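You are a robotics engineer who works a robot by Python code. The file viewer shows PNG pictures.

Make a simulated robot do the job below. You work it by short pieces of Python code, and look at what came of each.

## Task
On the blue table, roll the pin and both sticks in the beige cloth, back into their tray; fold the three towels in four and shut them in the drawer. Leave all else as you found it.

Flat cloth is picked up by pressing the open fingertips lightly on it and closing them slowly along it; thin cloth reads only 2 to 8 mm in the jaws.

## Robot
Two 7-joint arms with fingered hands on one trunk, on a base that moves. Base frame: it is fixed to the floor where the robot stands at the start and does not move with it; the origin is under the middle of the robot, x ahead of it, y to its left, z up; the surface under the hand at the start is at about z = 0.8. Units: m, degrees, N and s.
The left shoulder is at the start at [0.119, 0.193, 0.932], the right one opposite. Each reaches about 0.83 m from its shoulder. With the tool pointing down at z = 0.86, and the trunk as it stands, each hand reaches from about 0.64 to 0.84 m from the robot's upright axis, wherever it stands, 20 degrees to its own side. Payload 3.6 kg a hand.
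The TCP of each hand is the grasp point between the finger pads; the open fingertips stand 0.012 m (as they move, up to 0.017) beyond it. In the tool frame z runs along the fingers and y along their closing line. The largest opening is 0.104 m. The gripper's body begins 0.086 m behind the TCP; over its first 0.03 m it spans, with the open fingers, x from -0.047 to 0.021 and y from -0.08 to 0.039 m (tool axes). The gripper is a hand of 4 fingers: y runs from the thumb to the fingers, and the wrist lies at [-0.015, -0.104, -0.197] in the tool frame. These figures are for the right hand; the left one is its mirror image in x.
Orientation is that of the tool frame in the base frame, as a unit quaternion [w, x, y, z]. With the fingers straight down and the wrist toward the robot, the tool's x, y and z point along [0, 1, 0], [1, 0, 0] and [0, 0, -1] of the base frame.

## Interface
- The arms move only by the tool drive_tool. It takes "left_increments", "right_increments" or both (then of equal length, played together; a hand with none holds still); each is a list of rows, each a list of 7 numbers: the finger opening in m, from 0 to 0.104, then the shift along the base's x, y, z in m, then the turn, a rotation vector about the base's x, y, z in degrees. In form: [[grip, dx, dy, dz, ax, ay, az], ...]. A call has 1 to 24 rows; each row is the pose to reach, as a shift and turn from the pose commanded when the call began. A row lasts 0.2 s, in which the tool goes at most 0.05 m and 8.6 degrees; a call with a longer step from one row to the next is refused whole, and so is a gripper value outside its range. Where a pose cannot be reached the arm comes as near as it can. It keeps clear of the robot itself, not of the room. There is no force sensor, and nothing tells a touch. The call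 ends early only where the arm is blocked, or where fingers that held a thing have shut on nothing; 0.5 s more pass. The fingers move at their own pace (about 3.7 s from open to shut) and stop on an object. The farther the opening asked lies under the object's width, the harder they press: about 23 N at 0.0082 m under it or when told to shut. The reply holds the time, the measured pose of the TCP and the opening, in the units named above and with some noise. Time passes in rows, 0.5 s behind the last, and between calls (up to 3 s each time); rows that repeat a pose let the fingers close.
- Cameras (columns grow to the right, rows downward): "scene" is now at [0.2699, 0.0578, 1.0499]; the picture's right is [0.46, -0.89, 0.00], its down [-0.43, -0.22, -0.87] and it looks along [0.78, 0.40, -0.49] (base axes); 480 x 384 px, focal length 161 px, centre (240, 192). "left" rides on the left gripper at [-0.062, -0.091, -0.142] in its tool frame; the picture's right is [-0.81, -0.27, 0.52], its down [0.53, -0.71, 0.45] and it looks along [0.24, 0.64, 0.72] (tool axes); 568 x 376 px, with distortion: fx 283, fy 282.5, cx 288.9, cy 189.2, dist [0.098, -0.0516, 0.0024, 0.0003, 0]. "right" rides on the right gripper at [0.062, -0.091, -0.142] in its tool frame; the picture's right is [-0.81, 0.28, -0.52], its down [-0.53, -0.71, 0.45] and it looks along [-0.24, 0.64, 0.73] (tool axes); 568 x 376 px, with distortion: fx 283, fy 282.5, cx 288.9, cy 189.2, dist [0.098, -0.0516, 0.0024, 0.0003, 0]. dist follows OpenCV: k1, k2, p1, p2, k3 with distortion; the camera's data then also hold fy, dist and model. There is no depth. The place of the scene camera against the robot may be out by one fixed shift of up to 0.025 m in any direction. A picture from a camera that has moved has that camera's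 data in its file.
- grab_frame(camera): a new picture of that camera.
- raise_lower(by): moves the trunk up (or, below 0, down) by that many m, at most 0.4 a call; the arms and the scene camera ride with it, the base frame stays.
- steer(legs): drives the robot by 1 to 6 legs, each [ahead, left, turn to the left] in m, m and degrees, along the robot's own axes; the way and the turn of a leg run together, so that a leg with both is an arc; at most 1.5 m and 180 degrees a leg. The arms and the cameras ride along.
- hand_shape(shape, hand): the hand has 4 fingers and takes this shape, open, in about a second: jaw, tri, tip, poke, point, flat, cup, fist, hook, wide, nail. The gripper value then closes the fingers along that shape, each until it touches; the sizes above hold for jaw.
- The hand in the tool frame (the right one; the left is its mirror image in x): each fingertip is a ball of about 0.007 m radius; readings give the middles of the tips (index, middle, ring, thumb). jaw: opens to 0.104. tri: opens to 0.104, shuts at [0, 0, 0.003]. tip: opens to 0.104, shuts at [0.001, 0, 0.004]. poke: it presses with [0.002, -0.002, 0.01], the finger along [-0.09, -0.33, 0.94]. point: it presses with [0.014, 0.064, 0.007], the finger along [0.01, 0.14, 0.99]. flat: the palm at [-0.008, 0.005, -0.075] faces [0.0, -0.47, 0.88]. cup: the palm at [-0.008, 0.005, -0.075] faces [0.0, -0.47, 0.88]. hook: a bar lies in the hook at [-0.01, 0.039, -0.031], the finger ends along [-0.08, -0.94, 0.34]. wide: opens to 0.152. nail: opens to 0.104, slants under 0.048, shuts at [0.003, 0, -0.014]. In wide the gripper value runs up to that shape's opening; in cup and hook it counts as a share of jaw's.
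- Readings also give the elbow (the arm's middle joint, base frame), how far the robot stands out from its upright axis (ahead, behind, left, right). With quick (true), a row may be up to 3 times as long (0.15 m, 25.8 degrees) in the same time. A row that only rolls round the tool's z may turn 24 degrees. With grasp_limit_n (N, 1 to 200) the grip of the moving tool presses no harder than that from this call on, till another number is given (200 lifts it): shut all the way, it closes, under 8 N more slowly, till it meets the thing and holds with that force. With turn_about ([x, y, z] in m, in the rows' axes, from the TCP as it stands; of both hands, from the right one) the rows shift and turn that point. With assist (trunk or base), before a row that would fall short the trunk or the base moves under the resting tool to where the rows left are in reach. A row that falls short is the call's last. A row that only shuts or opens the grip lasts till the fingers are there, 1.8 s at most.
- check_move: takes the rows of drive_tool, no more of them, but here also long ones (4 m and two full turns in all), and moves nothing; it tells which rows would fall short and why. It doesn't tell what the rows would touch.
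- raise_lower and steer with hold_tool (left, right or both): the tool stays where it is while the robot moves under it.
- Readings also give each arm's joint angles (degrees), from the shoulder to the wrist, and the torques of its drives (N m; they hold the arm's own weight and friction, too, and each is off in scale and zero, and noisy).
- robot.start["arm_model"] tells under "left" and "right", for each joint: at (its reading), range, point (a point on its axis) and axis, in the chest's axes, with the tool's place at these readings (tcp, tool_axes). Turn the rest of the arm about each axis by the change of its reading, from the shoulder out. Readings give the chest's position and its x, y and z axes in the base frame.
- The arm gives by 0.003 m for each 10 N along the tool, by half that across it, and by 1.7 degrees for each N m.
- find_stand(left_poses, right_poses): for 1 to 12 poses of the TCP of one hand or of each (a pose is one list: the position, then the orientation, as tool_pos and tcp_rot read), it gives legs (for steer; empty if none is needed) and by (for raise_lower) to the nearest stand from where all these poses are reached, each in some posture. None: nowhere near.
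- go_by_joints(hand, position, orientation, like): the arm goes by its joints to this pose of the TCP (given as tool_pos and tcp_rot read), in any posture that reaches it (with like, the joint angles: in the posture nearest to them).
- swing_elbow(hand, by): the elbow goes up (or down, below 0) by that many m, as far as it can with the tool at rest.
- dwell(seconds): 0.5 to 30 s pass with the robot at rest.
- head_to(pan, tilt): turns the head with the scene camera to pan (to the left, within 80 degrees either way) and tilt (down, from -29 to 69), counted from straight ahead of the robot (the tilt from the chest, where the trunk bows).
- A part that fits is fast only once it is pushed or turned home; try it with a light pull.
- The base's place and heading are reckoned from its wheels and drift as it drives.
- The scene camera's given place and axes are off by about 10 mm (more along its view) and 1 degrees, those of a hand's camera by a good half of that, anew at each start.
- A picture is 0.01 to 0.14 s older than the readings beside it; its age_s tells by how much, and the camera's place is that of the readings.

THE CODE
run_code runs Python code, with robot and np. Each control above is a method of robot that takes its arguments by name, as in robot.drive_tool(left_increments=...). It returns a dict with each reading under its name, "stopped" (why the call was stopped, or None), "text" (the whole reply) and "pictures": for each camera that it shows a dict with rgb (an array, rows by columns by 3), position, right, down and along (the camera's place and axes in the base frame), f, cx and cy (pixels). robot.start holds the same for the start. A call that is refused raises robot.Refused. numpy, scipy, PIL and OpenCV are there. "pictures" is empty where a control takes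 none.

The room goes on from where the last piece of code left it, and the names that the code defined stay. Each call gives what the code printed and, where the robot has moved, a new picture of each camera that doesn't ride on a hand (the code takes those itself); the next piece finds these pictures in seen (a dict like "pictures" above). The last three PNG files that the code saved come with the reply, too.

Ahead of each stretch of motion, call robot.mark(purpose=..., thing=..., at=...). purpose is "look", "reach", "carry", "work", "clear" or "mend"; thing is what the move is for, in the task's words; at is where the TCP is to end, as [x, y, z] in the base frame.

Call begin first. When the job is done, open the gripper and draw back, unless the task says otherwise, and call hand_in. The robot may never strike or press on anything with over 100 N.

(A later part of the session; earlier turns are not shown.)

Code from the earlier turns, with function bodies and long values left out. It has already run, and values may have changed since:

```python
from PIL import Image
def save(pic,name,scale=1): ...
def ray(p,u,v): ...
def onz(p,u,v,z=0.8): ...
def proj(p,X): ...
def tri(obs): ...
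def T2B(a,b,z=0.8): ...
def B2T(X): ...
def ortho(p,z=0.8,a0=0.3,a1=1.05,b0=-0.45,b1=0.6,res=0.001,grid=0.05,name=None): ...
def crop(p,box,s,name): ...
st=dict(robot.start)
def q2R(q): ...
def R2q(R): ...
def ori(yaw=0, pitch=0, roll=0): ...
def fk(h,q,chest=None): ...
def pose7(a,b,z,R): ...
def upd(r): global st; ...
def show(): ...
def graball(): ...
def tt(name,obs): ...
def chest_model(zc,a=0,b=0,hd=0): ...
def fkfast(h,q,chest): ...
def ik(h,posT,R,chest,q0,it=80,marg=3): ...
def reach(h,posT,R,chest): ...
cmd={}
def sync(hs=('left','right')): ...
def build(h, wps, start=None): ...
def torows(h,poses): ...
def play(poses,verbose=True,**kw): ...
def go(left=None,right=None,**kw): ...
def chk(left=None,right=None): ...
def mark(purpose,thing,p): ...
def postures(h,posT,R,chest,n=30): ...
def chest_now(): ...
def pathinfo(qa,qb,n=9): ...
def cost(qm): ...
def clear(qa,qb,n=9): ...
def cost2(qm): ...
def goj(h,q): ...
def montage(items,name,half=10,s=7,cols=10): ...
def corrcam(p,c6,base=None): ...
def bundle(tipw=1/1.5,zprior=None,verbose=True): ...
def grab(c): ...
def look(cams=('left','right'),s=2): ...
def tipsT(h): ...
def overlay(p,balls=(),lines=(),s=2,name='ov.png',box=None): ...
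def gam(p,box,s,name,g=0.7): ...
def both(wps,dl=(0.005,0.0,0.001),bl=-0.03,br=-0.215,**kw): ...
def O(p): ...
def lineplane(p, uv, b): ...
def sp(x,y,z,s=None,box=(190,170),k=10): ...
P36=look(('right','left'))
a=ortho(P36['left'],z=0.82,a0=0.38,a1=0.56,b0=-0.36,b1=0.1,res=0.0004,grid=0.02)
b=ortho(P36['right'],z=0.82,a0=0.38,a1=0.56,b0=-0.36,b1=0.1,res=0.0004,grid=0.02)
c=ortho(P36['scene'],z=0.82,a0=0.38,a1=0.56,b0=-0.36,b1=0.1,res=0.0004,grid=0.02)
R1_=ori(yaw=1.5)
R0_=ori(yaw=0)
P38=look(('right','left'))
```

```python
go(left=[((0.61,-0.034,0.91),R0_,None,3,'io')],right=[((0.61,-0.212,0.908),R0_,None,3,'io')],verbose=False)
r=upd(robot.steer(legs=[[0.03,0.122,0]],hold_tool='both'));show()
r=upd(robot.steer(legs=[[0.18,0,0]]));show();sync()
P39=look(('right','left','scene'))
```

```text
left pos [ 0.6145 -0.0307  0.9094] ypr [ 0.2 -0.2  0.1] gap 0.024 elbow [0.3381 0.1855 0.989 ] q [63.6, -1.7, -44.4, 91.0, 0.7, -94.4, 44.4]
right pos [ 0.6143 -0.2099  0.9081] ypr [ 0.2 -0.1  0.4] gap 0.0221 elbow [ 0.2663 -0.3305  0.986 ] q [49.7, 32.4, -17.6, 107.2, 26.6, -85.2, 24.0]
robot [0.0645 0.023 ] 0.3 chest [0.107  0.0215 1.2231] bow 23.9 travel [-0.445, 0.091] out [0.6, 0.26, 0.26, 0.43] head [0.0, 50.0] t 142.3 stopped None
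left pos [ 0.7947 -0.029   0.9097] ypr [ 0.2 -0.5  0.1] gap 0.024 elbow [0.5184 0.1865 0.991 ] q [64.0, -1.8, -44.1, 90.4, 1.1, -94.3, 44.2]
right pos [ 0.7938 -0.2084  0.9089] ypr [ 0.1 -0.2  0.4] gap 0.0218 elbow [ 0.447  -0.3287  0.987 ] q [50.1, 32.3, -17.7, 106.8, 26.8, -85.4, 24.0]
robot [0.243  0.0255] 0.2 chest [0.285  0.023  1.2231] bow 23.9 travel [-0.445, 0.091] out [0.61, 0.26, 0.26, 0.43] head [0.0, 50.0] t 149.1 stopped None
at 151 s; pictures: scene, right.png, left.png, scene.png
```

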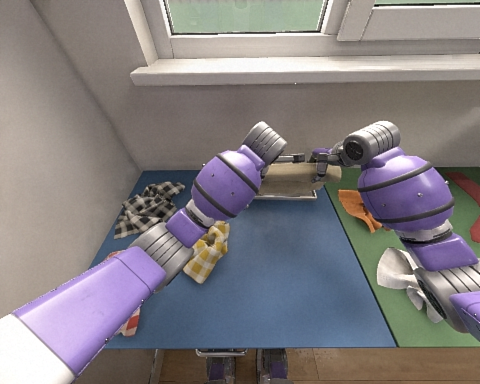

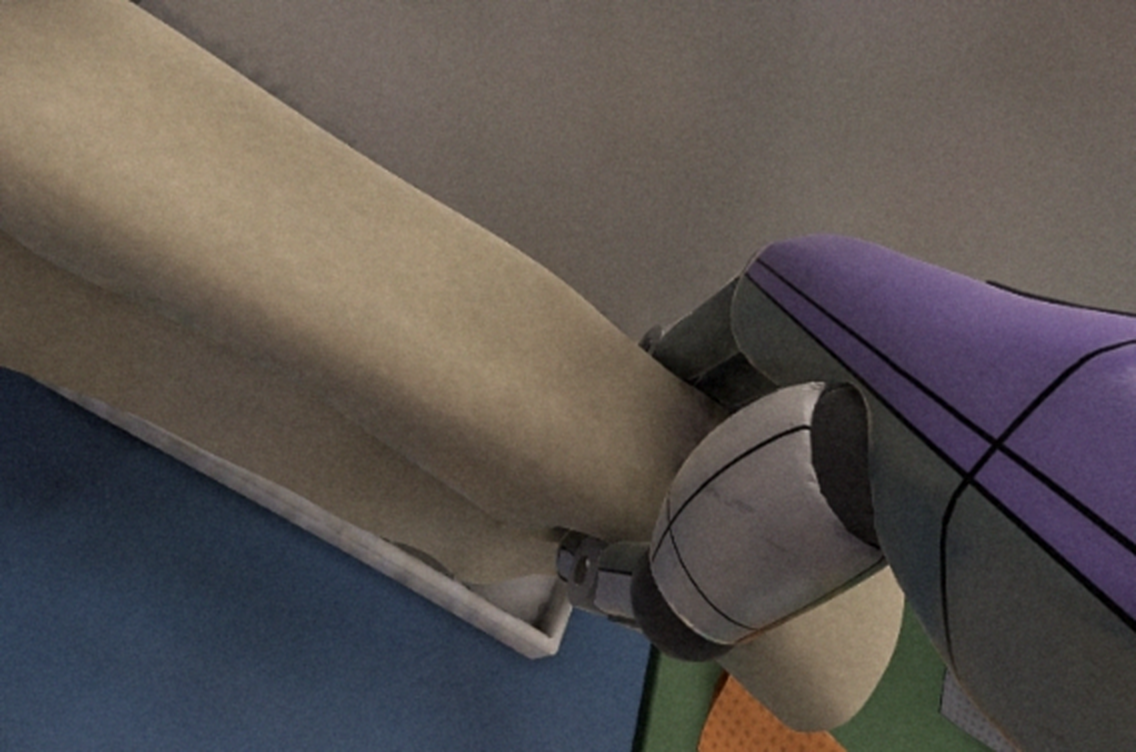

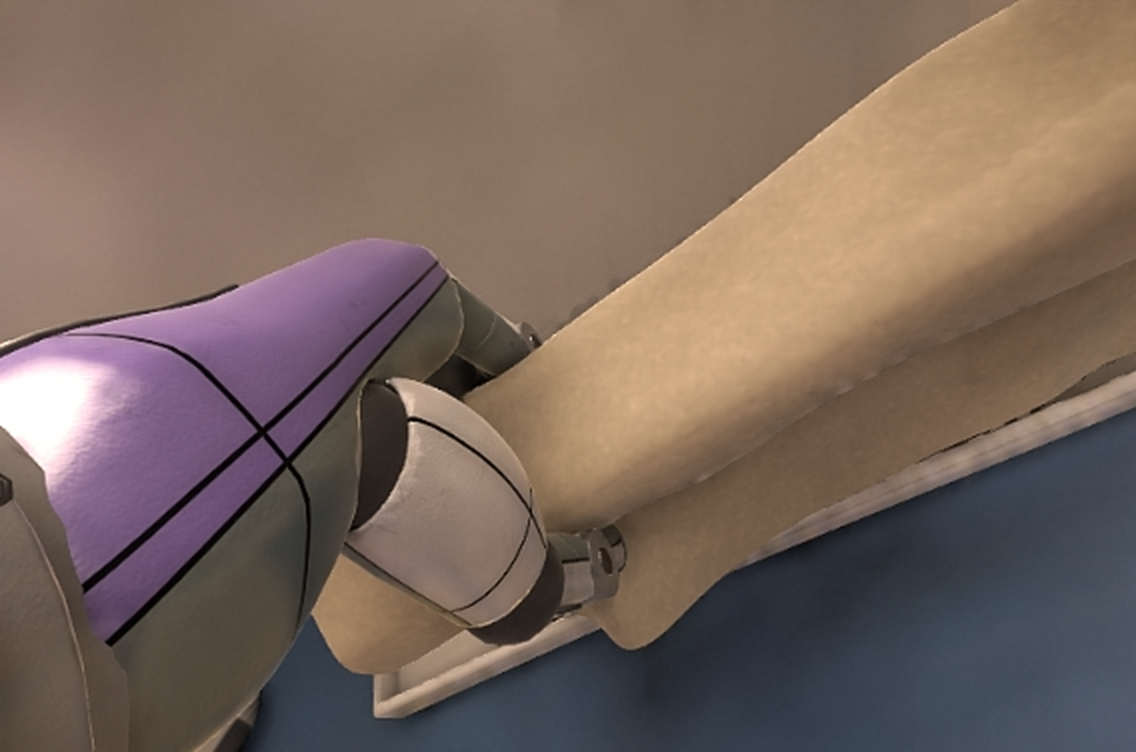

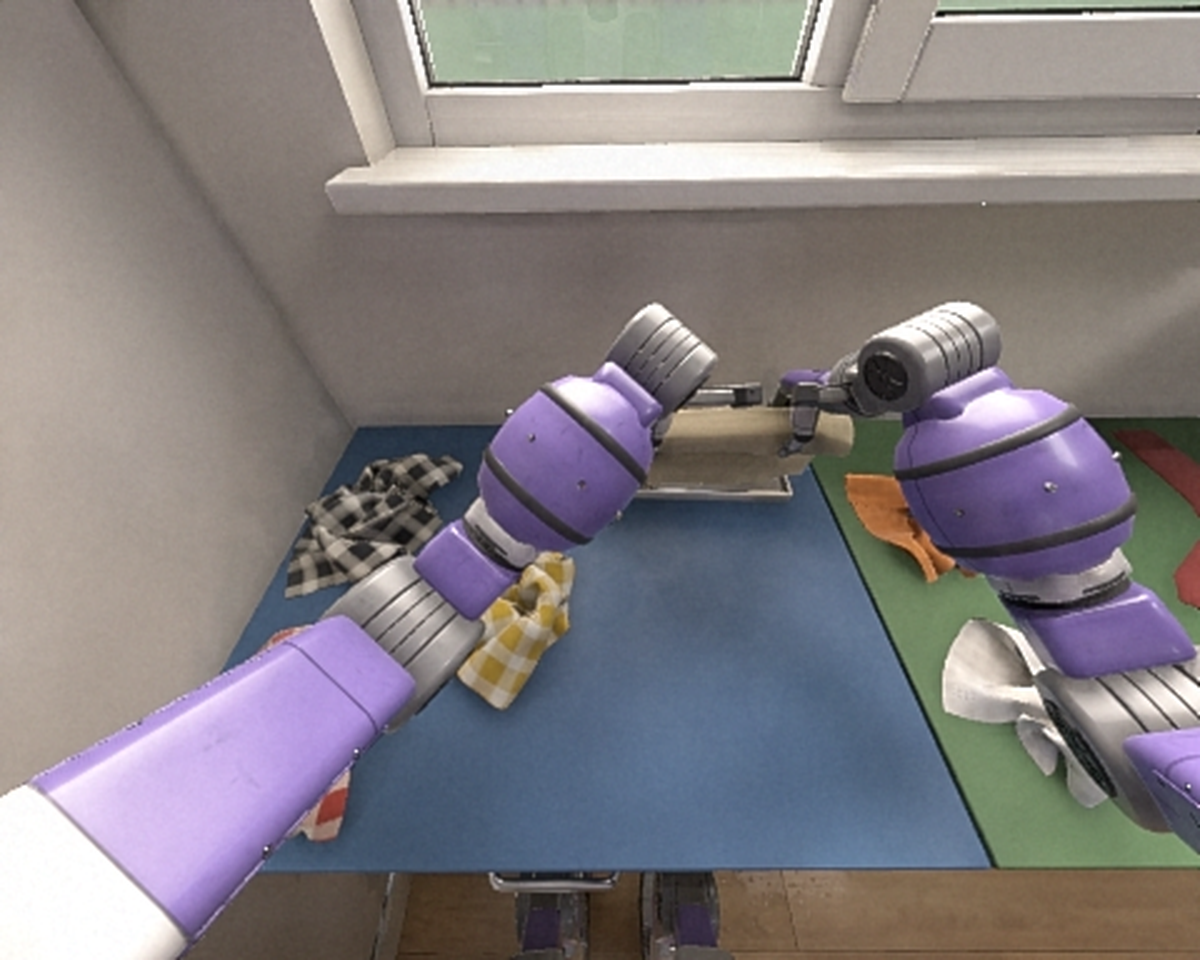

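```python
print('tray corner',B2T(onz(P39['right'],548/2,648/2,0.82)),B2T(onz(P39['left'],378/2,706/2,0.82)))
Rt=ori(yaw=-3.8)
def two(wps,mid,half=0.0895,dz=0.001,yaw=-3.8,**kw):
    da=-np.sin(np.radians(yaw))*half
    return dict(left=[((w[0]+da,mid+half,w[1]+dz),)+tuple(w[2:]) for w in wps],right=[((w[0]-da,mid-half,w[1]),)+tuple(w[2:]) for w in wps])
mark('carry','the roll',(0.874,-0.143,0.82))
w=two([(0.802,0.912,Rt,None,5,'i'),(0.825,0.885,Rt,None,3),(0.868,0.85,Rt,None,4),(0.88,0.832,Rt,None,3,'o')],-0.053)
chk(**w);go(**w)
P40=look(('right','left','scene'))
```

```text
tray corner [ 0.7806 -0.2464  0.82  ] [0.8096 0.151  0.82  ]
every row is in reach
left fingertips at the last pose, as now bent (base frame): [[0.806, 0.408, 0.83], [0.795, 0.422, 0.831], [0.796, 0.441, 0.834], [0.773, 0.401, 0.833]]
right fingertips at the last pose, as now bent (base frame): [[0.866, 0.252, 0.829], [0.866, 0.234, 0.83], [0.878, 0.22, 0.833], [0.837, 0.234, 0.832]]
left pos [0.8878 0.037  0.8338] ypr [-3.7 -0.2  0.1] gap 0.024 elbow [0.5442 0.2207 1.018 ] q [71.0, 4.6, -45.5, 64.3, 13.2, -67.2, 36.7]
right pos [ 0.876  -0.1421  0.8332] ypr [-3.8 -0.2  0.1] gap 0.0218 elbow [ 0.5011 -0.248   0.986 ] q [59.9, 17.2, -27.8, 78.2, 13.6, -70.9, 27.6]
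robot [0.2431 0.0254] 0.2 chest [0.2853 0.023  1.2231] bow 23.9 travel [-0.445, 0.091] out [0.7, 0.26, 0.27, 0.34] head [0.0, 50.0] t 154.4 stopped None
left err mm [1.9 0.5 0.8]
right err mm [1.9 0.4 1.2]
at 155 s; pictures: scene, right.png, left.png, scene.png
```

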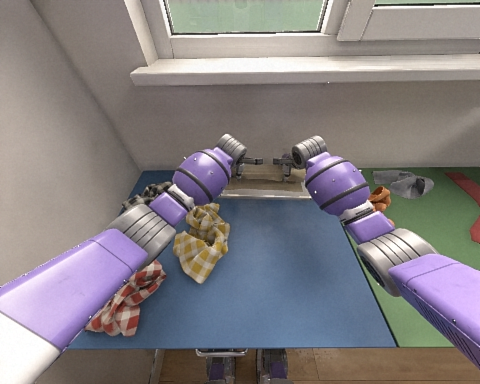

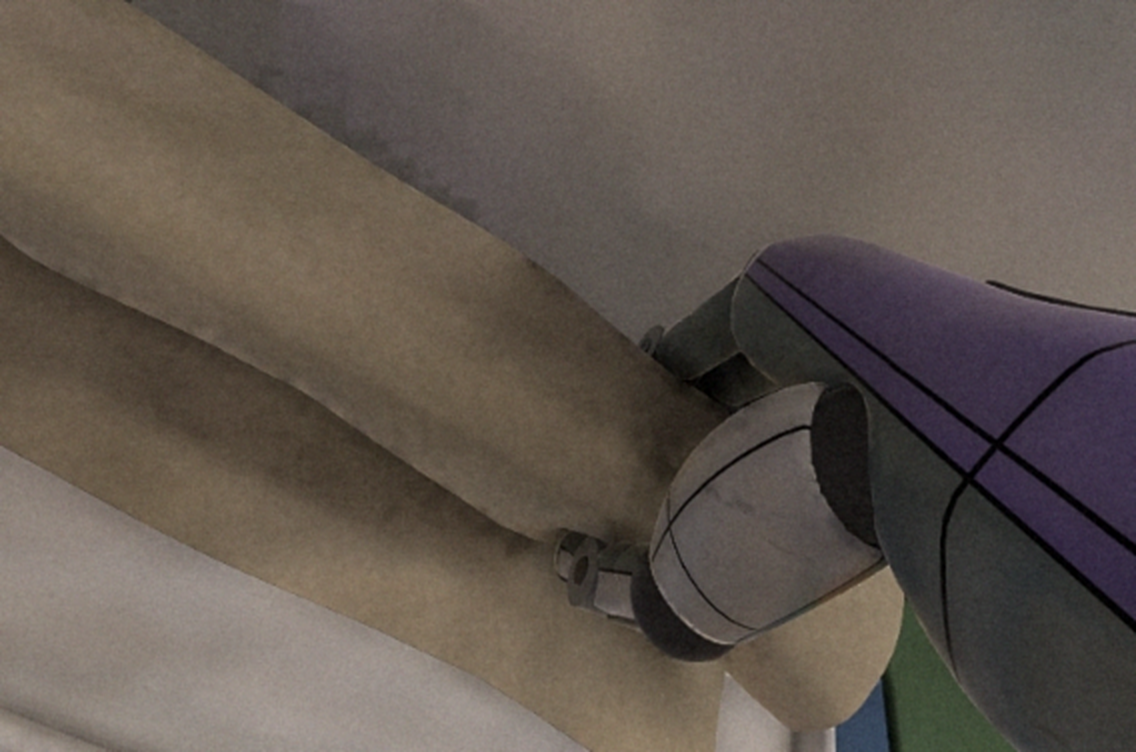

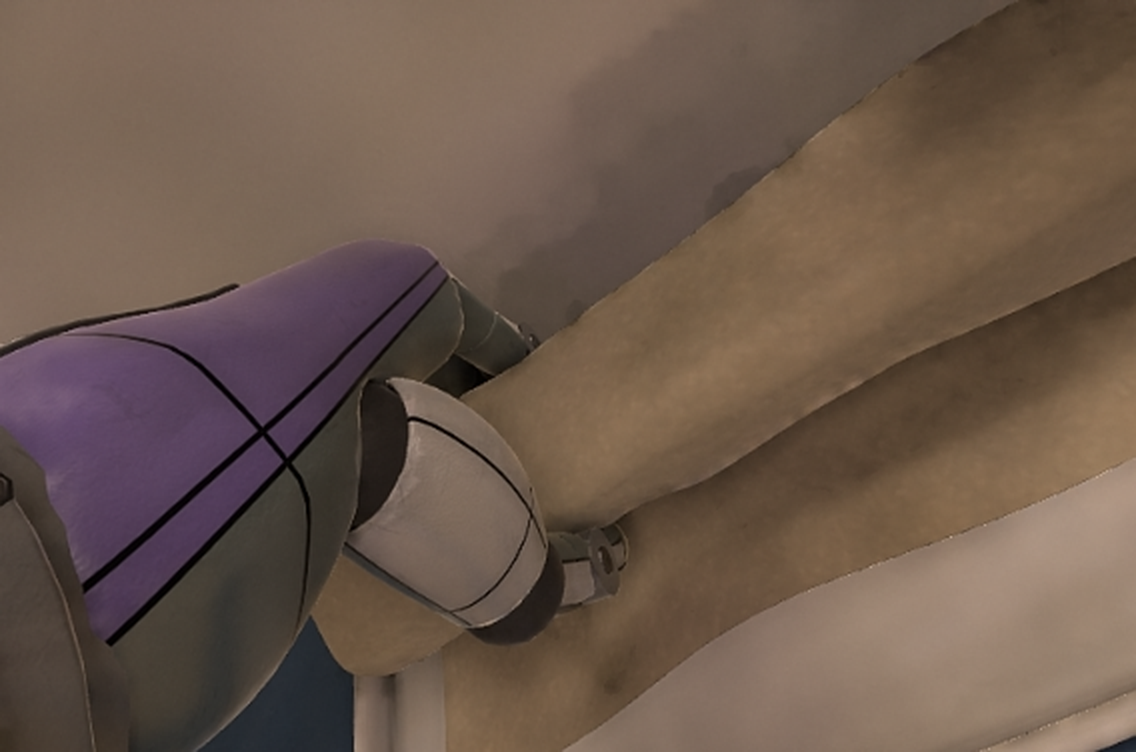

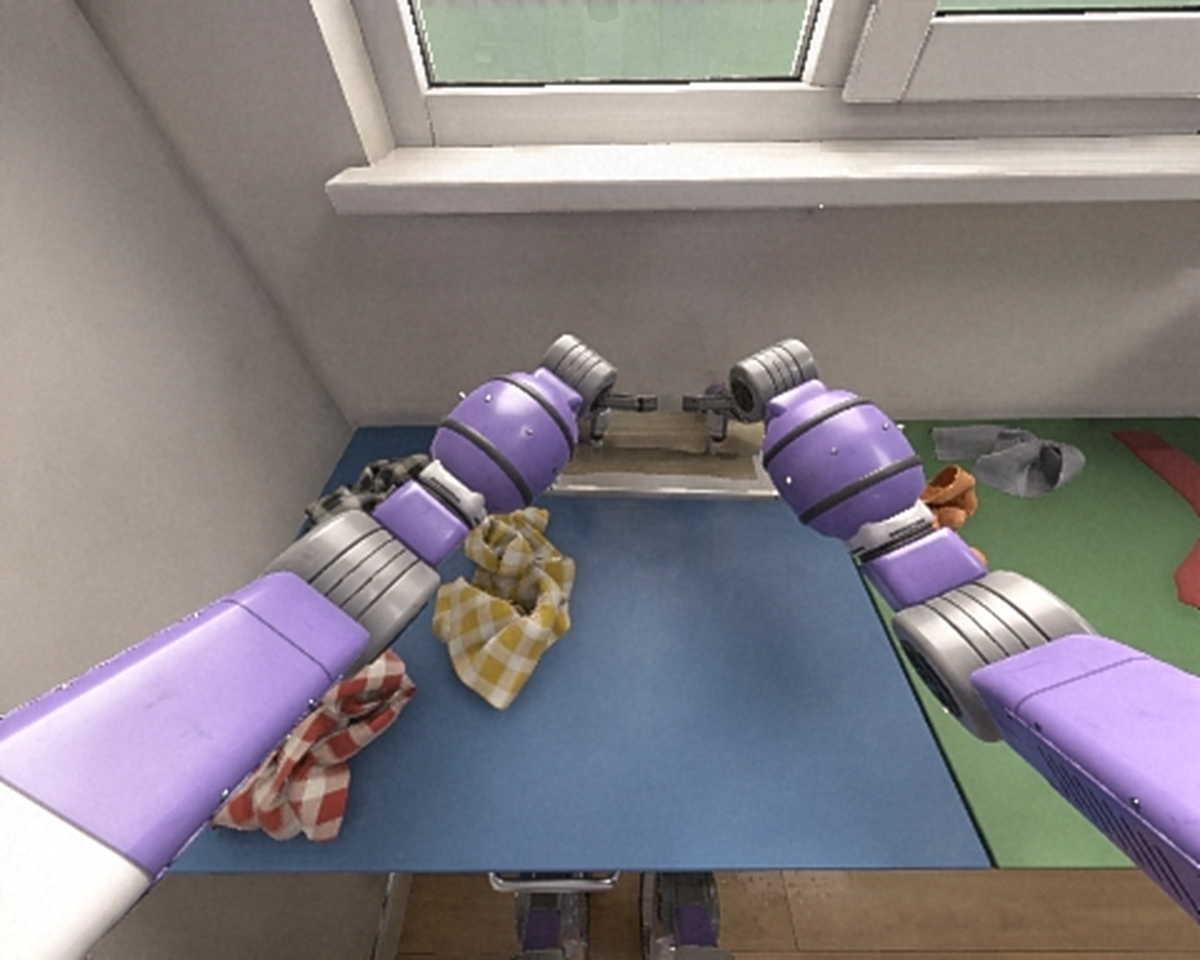

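```python
Rt2=ori(yaw=-3.8,pitch=8)
w=two([(0.868,0.82,Rt2,None,3,'o')],-0.053);go(**w)
mark('clear','the roll',(0.85,-0.143,0.90))
w=two([(0.868,0.821,Rt2,0.075,8,'g'),(0.868,0.823,Rt2,0.075,1),(0.864,0.875,Rt2,0.075,4,'i'),(0.83,0.905,ori(),0.075,3,'o')],-0.053);go(**w,grasp_limit_n=200)
P41=look(('right','left','scene'))
```

```text
left pos [0.8749 0.0369 0.8223] ypr [-3.7  8.   0.1] gap 0.0237 elbow [0.5174 0.2387 0.989 ] q [63.9, 8.1, -47.1, 73.8, 4.2, -62.6, 43.0]
right pos [ 0.8631 -0.1421  0.8213] ypr [-3.8  7.7  0.3] gap 0.0218 elbow [ 0.4661 -0.2593  0.964 ] q [52.0, 19.2, -27.7, 86.0, 7.1, -63.7, 32.0]
robot [0.243  0.0255] 0.2 chest [0.2847 0.0229 1.2231] bow 23.9 travel [-0.445, 0.091] out [0.68, 0.26, 0.29, 0.36] head [0.0, 50.0] t 156.4 stopped None
left err mm [0.9 0.4 1.3]
right err mm [1.1 0.4 1.3]
left pos [0.8341 0.0367 0.9071] ypr [-0.3  0.3  0.2] gap 0.0758 elbow [0.5342 0.2441 1.008 ] q [68.4, 8.7, -44.3, 88.4, 11.4, -87.5, 42.9]
right pos [ 0.8227 -0.1427  0.9059] ypr [-0.3  0.1 -0.1] gap 0.072 elbow [ 0.4846 -0.2811  0.986 ] q [57.1, 23.4, -25.8, 100.1, 19.0, -86.1, 27.8]
robot [0.243  0.0255] 0.2 chest [0.2835 0.023  1.2231] bow 23.8 travel [-0.445, 0.091] out [0.66, 0.26, 0.29, 0.38] head [0.0, 50.0] t 162.0 stopped None
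left err mm [-1.9  0.2  1.1]
right err mm [-1.4 -0.2  0.9]
at 162 s; pictures: scene, right.png, left.png, scene.png
```

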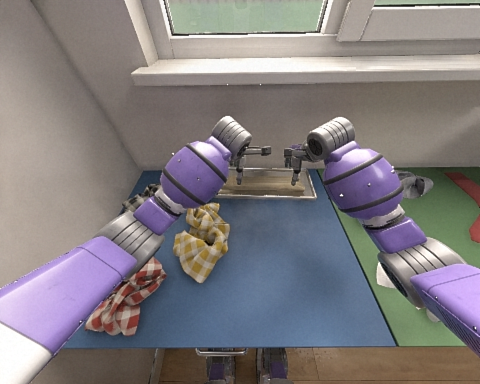

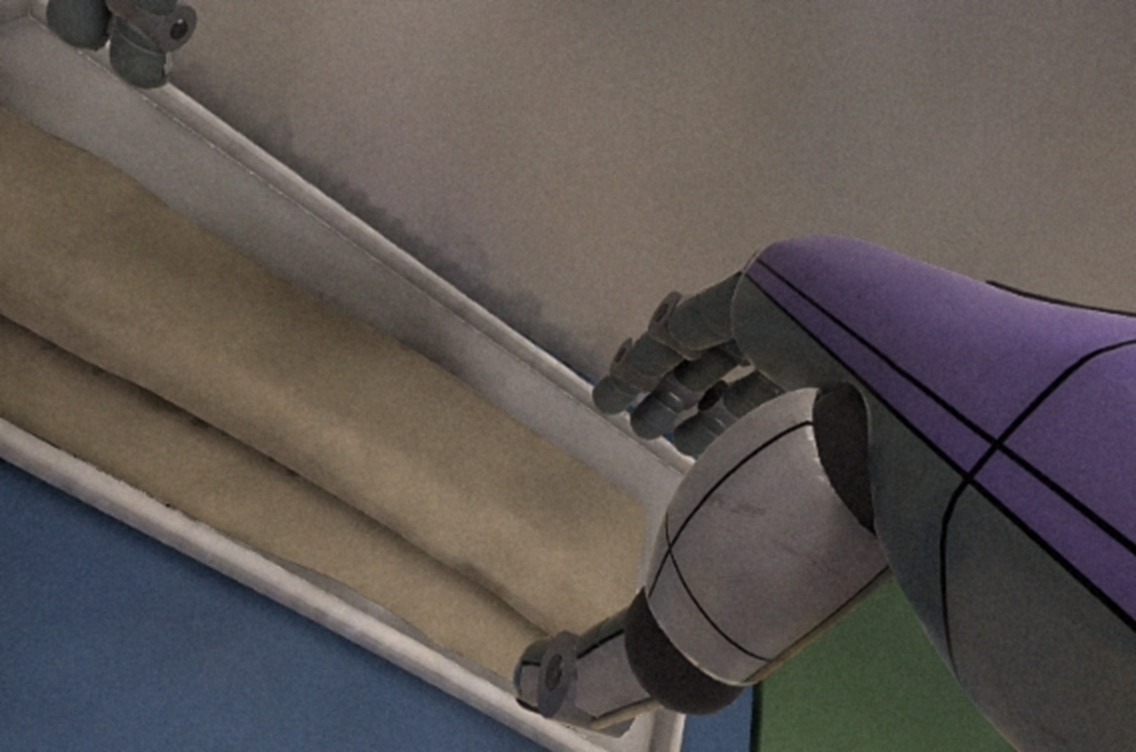

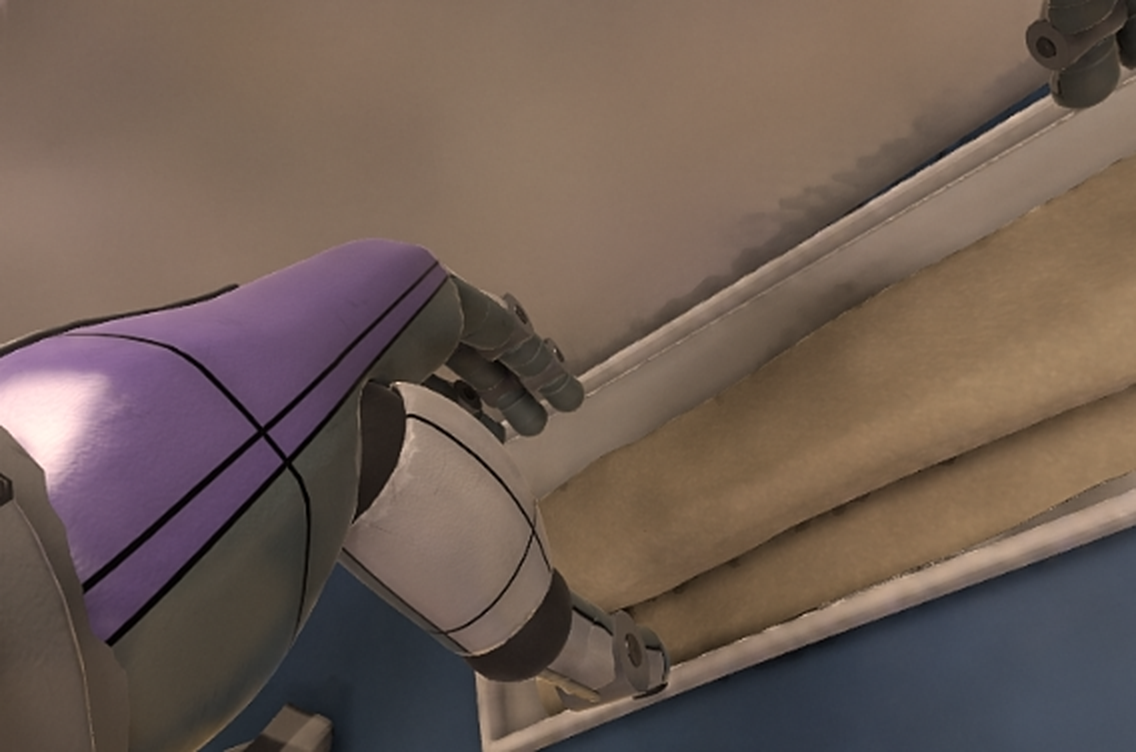

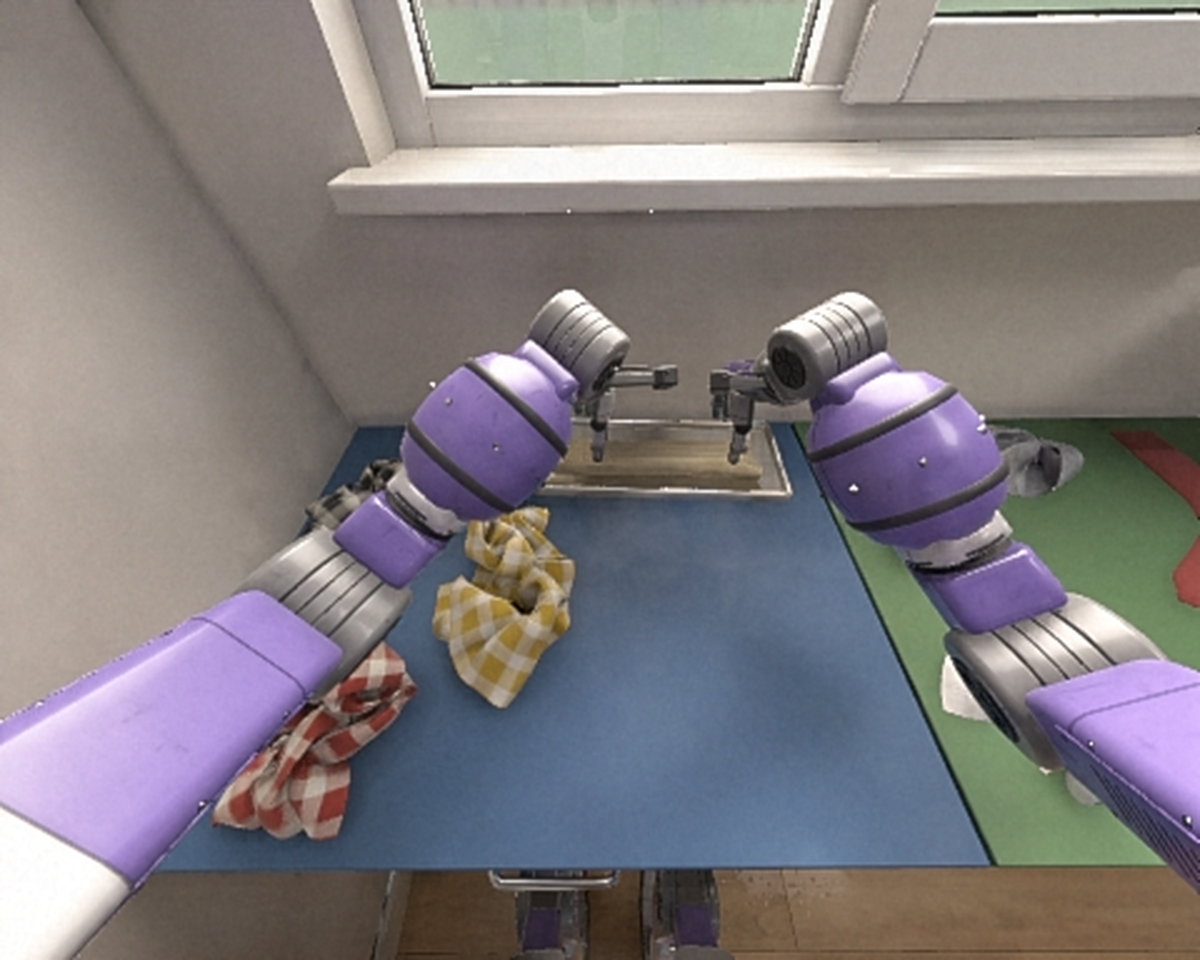

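```python
def orth3(Pd,z,a0,a1,b0,b1,res,grid=0.02,cams=('left','right','scene'),name='o.png',g=0.75,axis=0):
    ims=[ortho(Pd[c],z=z,a0=a0,a1=a1,b0=b0,b1=b1,res=res,grid=grid) for c in cams]
    im=np.concatenate(ims,axis); Image.fromarray((255*(im/255)**g).astype(np.uint8)).save(name)
orth3(P41,0.815,0.77,0.97,-0.29,0.17,0.0004,g=0.65)
```

```text
at 162 s; pictures: o.png
```

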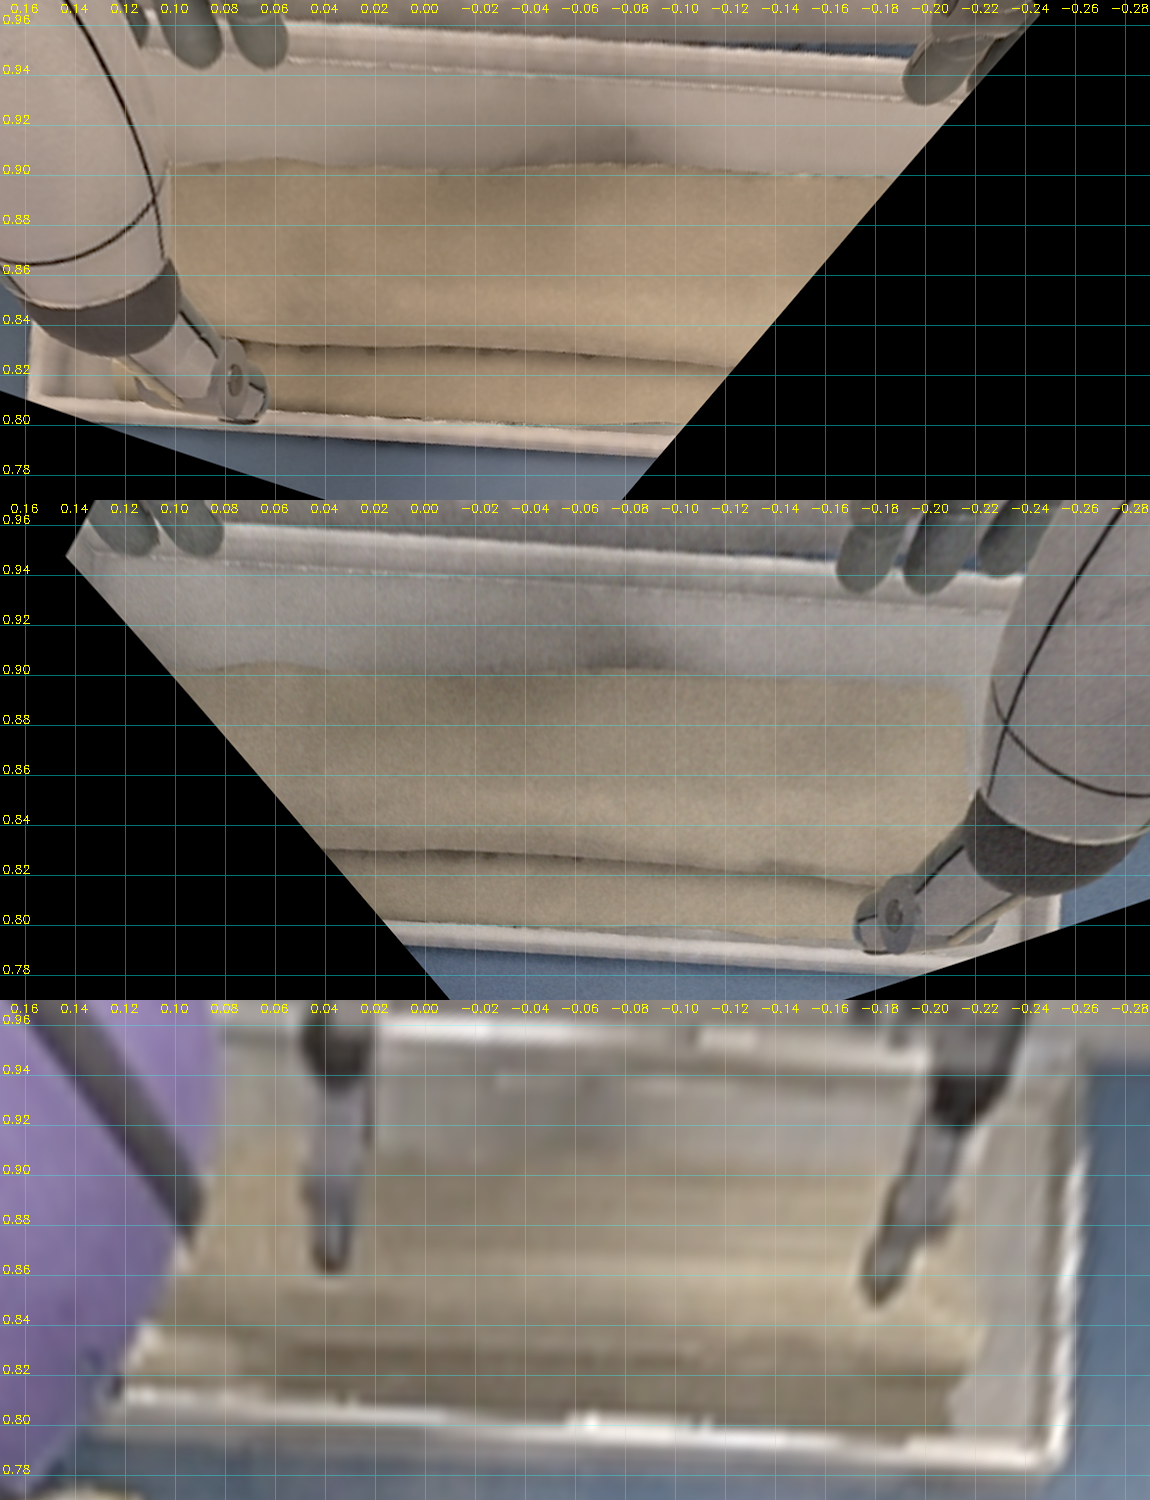

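```python
for hh in ['left','right']: r=upd(robot.hand_shape(shape='flat',hand=hh))
cmd['left'][2]=cmd['right'][2]=0.104
Rf_=ori(yaw=-3.8,pitch=28)
mark('work','the roll',(0.775,-0.143,0.775))
w=two([(0.835,0.83,Rf_,None,4,'i'),(0.838,0.785,Rf_,None,3),(0.838,0.774,Rf_,None,2,'o')],-0.055)
chk(**w);go(**w);print(tipsT('left'),tipsT('right'),st['left_joint torques'],st['right_joint torques'])
P42=look(('right','left'))
```

```text
every row is in reach
left fingertips at the last pose, as now bent (base frame): [[0.822, 0.403, 0.842], [0.824, 0.428, 0.843], [0.806, 0.445, 0.843], [0.79, 0.358, 0.844]]
right fingertips at the last pose, as now bent (base frame): [[0.877, 0.257, 0.836], [0.895, 0.24, 0.838], [0.893, 0.217, 0.834], [0.821, 0.273, 0.84]]
Traceback (most recent call last):
  File "code69", line 7, in <module>
    chk(**w);go(**w);print(tipsT('left'),tipsT('right'),st['left_joint torques'],st['right_joint torques'])
             ~~^^^^^
  File "code10", line 55, in go
    return play(poses,**kw)
  File "code10", line 39, in play
    assert d<=lim[0] and an<=lim[1],('step too long',h,i,d,an)
           ^^^^^^^^^^^^^^^^^^^^^^^^
AssertionError: ('step too long', 'left', 3, np.float64(0.02378670948703153), np.float64(8.937151488826133))
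at 164 s; pictures: scene
```

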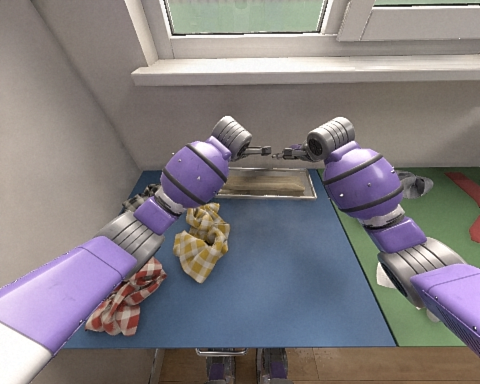

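```python
def fixn(W,quick=False):
    lim=(0.14,24.) if quick else (0.049,8.4)
    need={}
    for h,wps in W.items():
        p,R,_=cmd[h];need[h]=[]
        for w in wps:
            p2=np.array(w[0],float) if w[0] is not None else p; R2=w[1] if w[1] is not None else R
            e=w[4] if len(w)>4 else ''; f=1.3 if ('i' in e or 'o' in e) else 1.0
            need[h].append(max(w[3],int(np.ceil(f*np.linalg.norm(p2-p)/lim[0])),int(np.ceil(f*np.degrees((R2*R.inv()).magnitude())/lim[1])))); p,R=p2,R2
    if len(W)==2 and len(W['left'])==len(W['right']):
        m=np.maximum(need['left'],need['right']); need={h:m for h in W}
    return {h:[tuple(w[:3])+(int(n),)+tuple(w[4:]) for w,n in zip(W[h],need[h])] for h in W}
def go(left=None,right=None,**kw):
    W=fixn({h:w for h,w in (('left',left),('right',right)) if w},kw.get('quick',False))
    return play({h:build(h,W[h]) for h in W},**kw)
go(**w);print(tipsT('left'),tipsT('right'),st['left_joint torques'],st['right_joint torques'])
P42=look(('right','left'))
```

```text
left pos [0.8432 0.0331 0.7792] ypr [-3.6 28.4 -0.8] gap 0.0 elbow [0.4498 0.257  0.943 ] q [49.0, 11.6, -51.6, 79.0, -31.0, -45.6, 68.9]
right pos [ 0.831  -0.144   0.7771] ypr [-3.7 28.3  0.5] gap 0.096 elbow [ 0.3755 -0.2501  0.922 ] q [32.7, 17.2, -23.6, 89.9, -23.0, -36.5, 48.4]
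robot [0.243  0.0255] 0.2 chest [0.2826 0.0232 1.2235] bow 23.7 travel [-0.445, 0.091] out [0.69, 0.26, 0.31, 0.34] head [0.0, 50.0] t 166.3 stopped None
left err mm [-0.7 -1.4  4.2]
right err mm [-1.1  0.5  3.1]
[[ 0.9144  0.0179  0.8456]
 [ 0.9278  0.0401  0.8471]
 [ 0.9195  0.0621  0.8463]
 [ 0.8678 -0.0079  0.8498]] [[ 0.904  -0.1368  0.8451]
 [ 0.9143 -0.1605  0.8441]
 [ 0.9027 -0.1825  0.8436]
 [ 0.861  -0.1057  0.8474]] [7.65, -0.31, 3.73, 5.69, -0.1, -0.09, -0.17] [6.48, 1.77, 1.09, 4.08, -0.17, 0.14, -0.06]
at 166 s; pictures: scene, right.png, left.png
```

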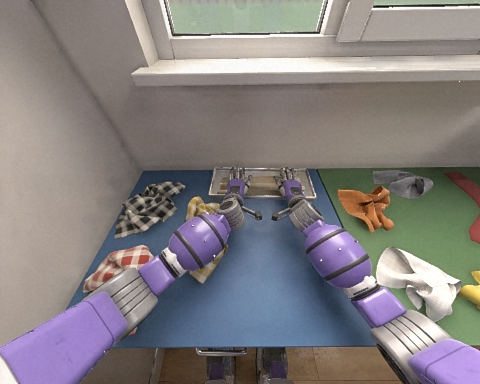

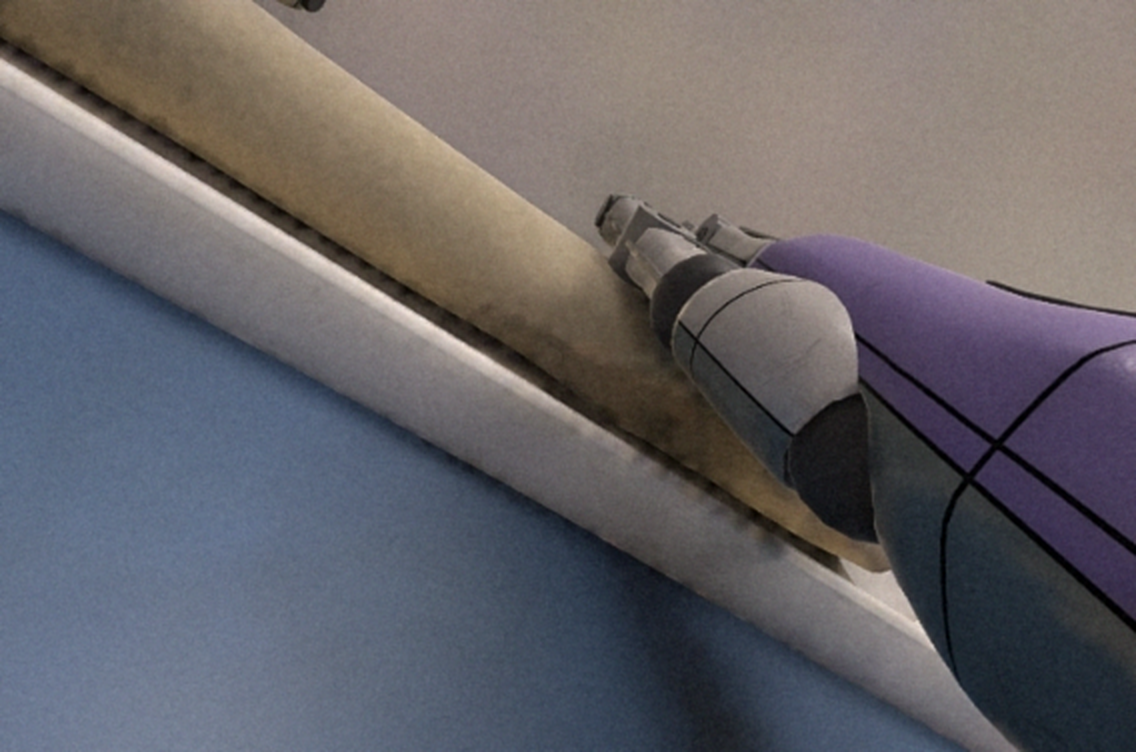

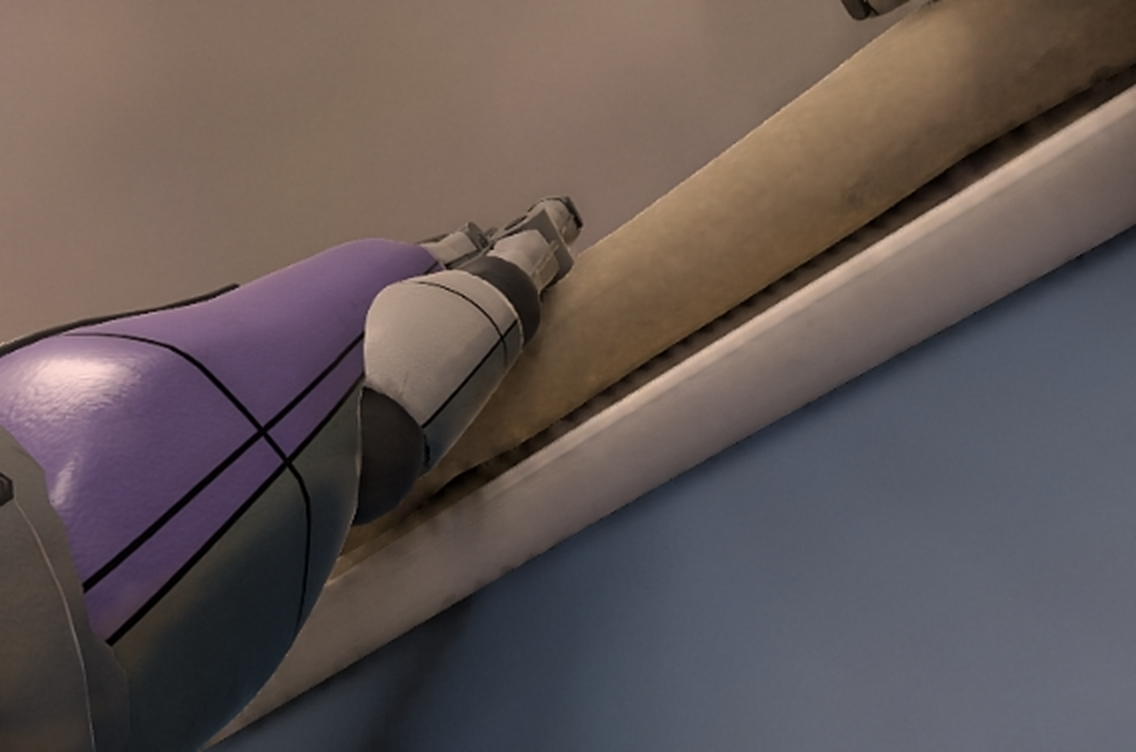

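```python
w=two([(0.772,0.7735,Rf_,None,8,'io')],-0.051);go(**w)
P43=look(('right','left'))
mark('clear','the roll',(0.76,-0.143,0.88))
w=two([(0.771,0.80,Rf_,None,3,'i'),(0.75,0.88,ori(pitch=5),None,4,'o')],-0.051);go(**w)
P44=look(('right','left','scene'))
orth3(P44,0.815,0.77,0.97,-0.29,0.17,0.0004,g=0.65)
```

```text
left pos [0.777  0.0384 0.7757] ypr [-3.7 28.1 -0.1] gap 0.0 elbow [0.4047 0.2835 0.927 ] q [40.3, 16.7, -53.3, 93.2, -34.7, -52.3, 69.2]
right pos [ 0.7652 -0.1405  0.7741] ypr [-3.8 28.2  0.2] gap 0.096 elbow [ 0.3149 -0.2594  0.916 ] q [21.0, 18.9, -22.6, 102.4, -28.2, -39.0, 50.6]
robot [0.243  0.0255] 0.2 chest [0.2834 0.023  1.2234] bow 23.8 travel [-0.445, 0.091] out [0.63, 0.26, 0.33, 0.35] head [0.0, 50.0] t 168.6 stopped None
left err mm [-0.9 -0.1  1.2]
right err mm [-0.8  0.   0.6]
left pos [0.7546 0.0379 0.8815] ypr [-0.2  5.1 -0.1] gap 0.0 elbow [0.4714 0.2657 0.957 ] q [53.4, 13.0, -46.0, 108.8, 0.0, -90.6, 47.4]
right pos [ 0.7426 -0.1403  0.8811] ypr [-0.2  5.2 -0.2] gap 0.096 elbow [ 0.401  -0.3018  0.949 ] q [38.8, 27.2, -23.2, 120.1, 11.0, -84.0, 32.4]
robot [0.243  0.0255] 0.2 chest [0.2835 0.023  1.2232] bow 23.8 travel [-0.445, 0.091] out [0.63, 0.26, 0.31, 0.4] head [0.0, 50.0] t 170.6 stopped None
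left err mm [-1.3 -0.6  0.5]
right err mm [-1.5  0.2  1.1]
at 171 s; pictures: scene, left.png, scene.png, o.png
```

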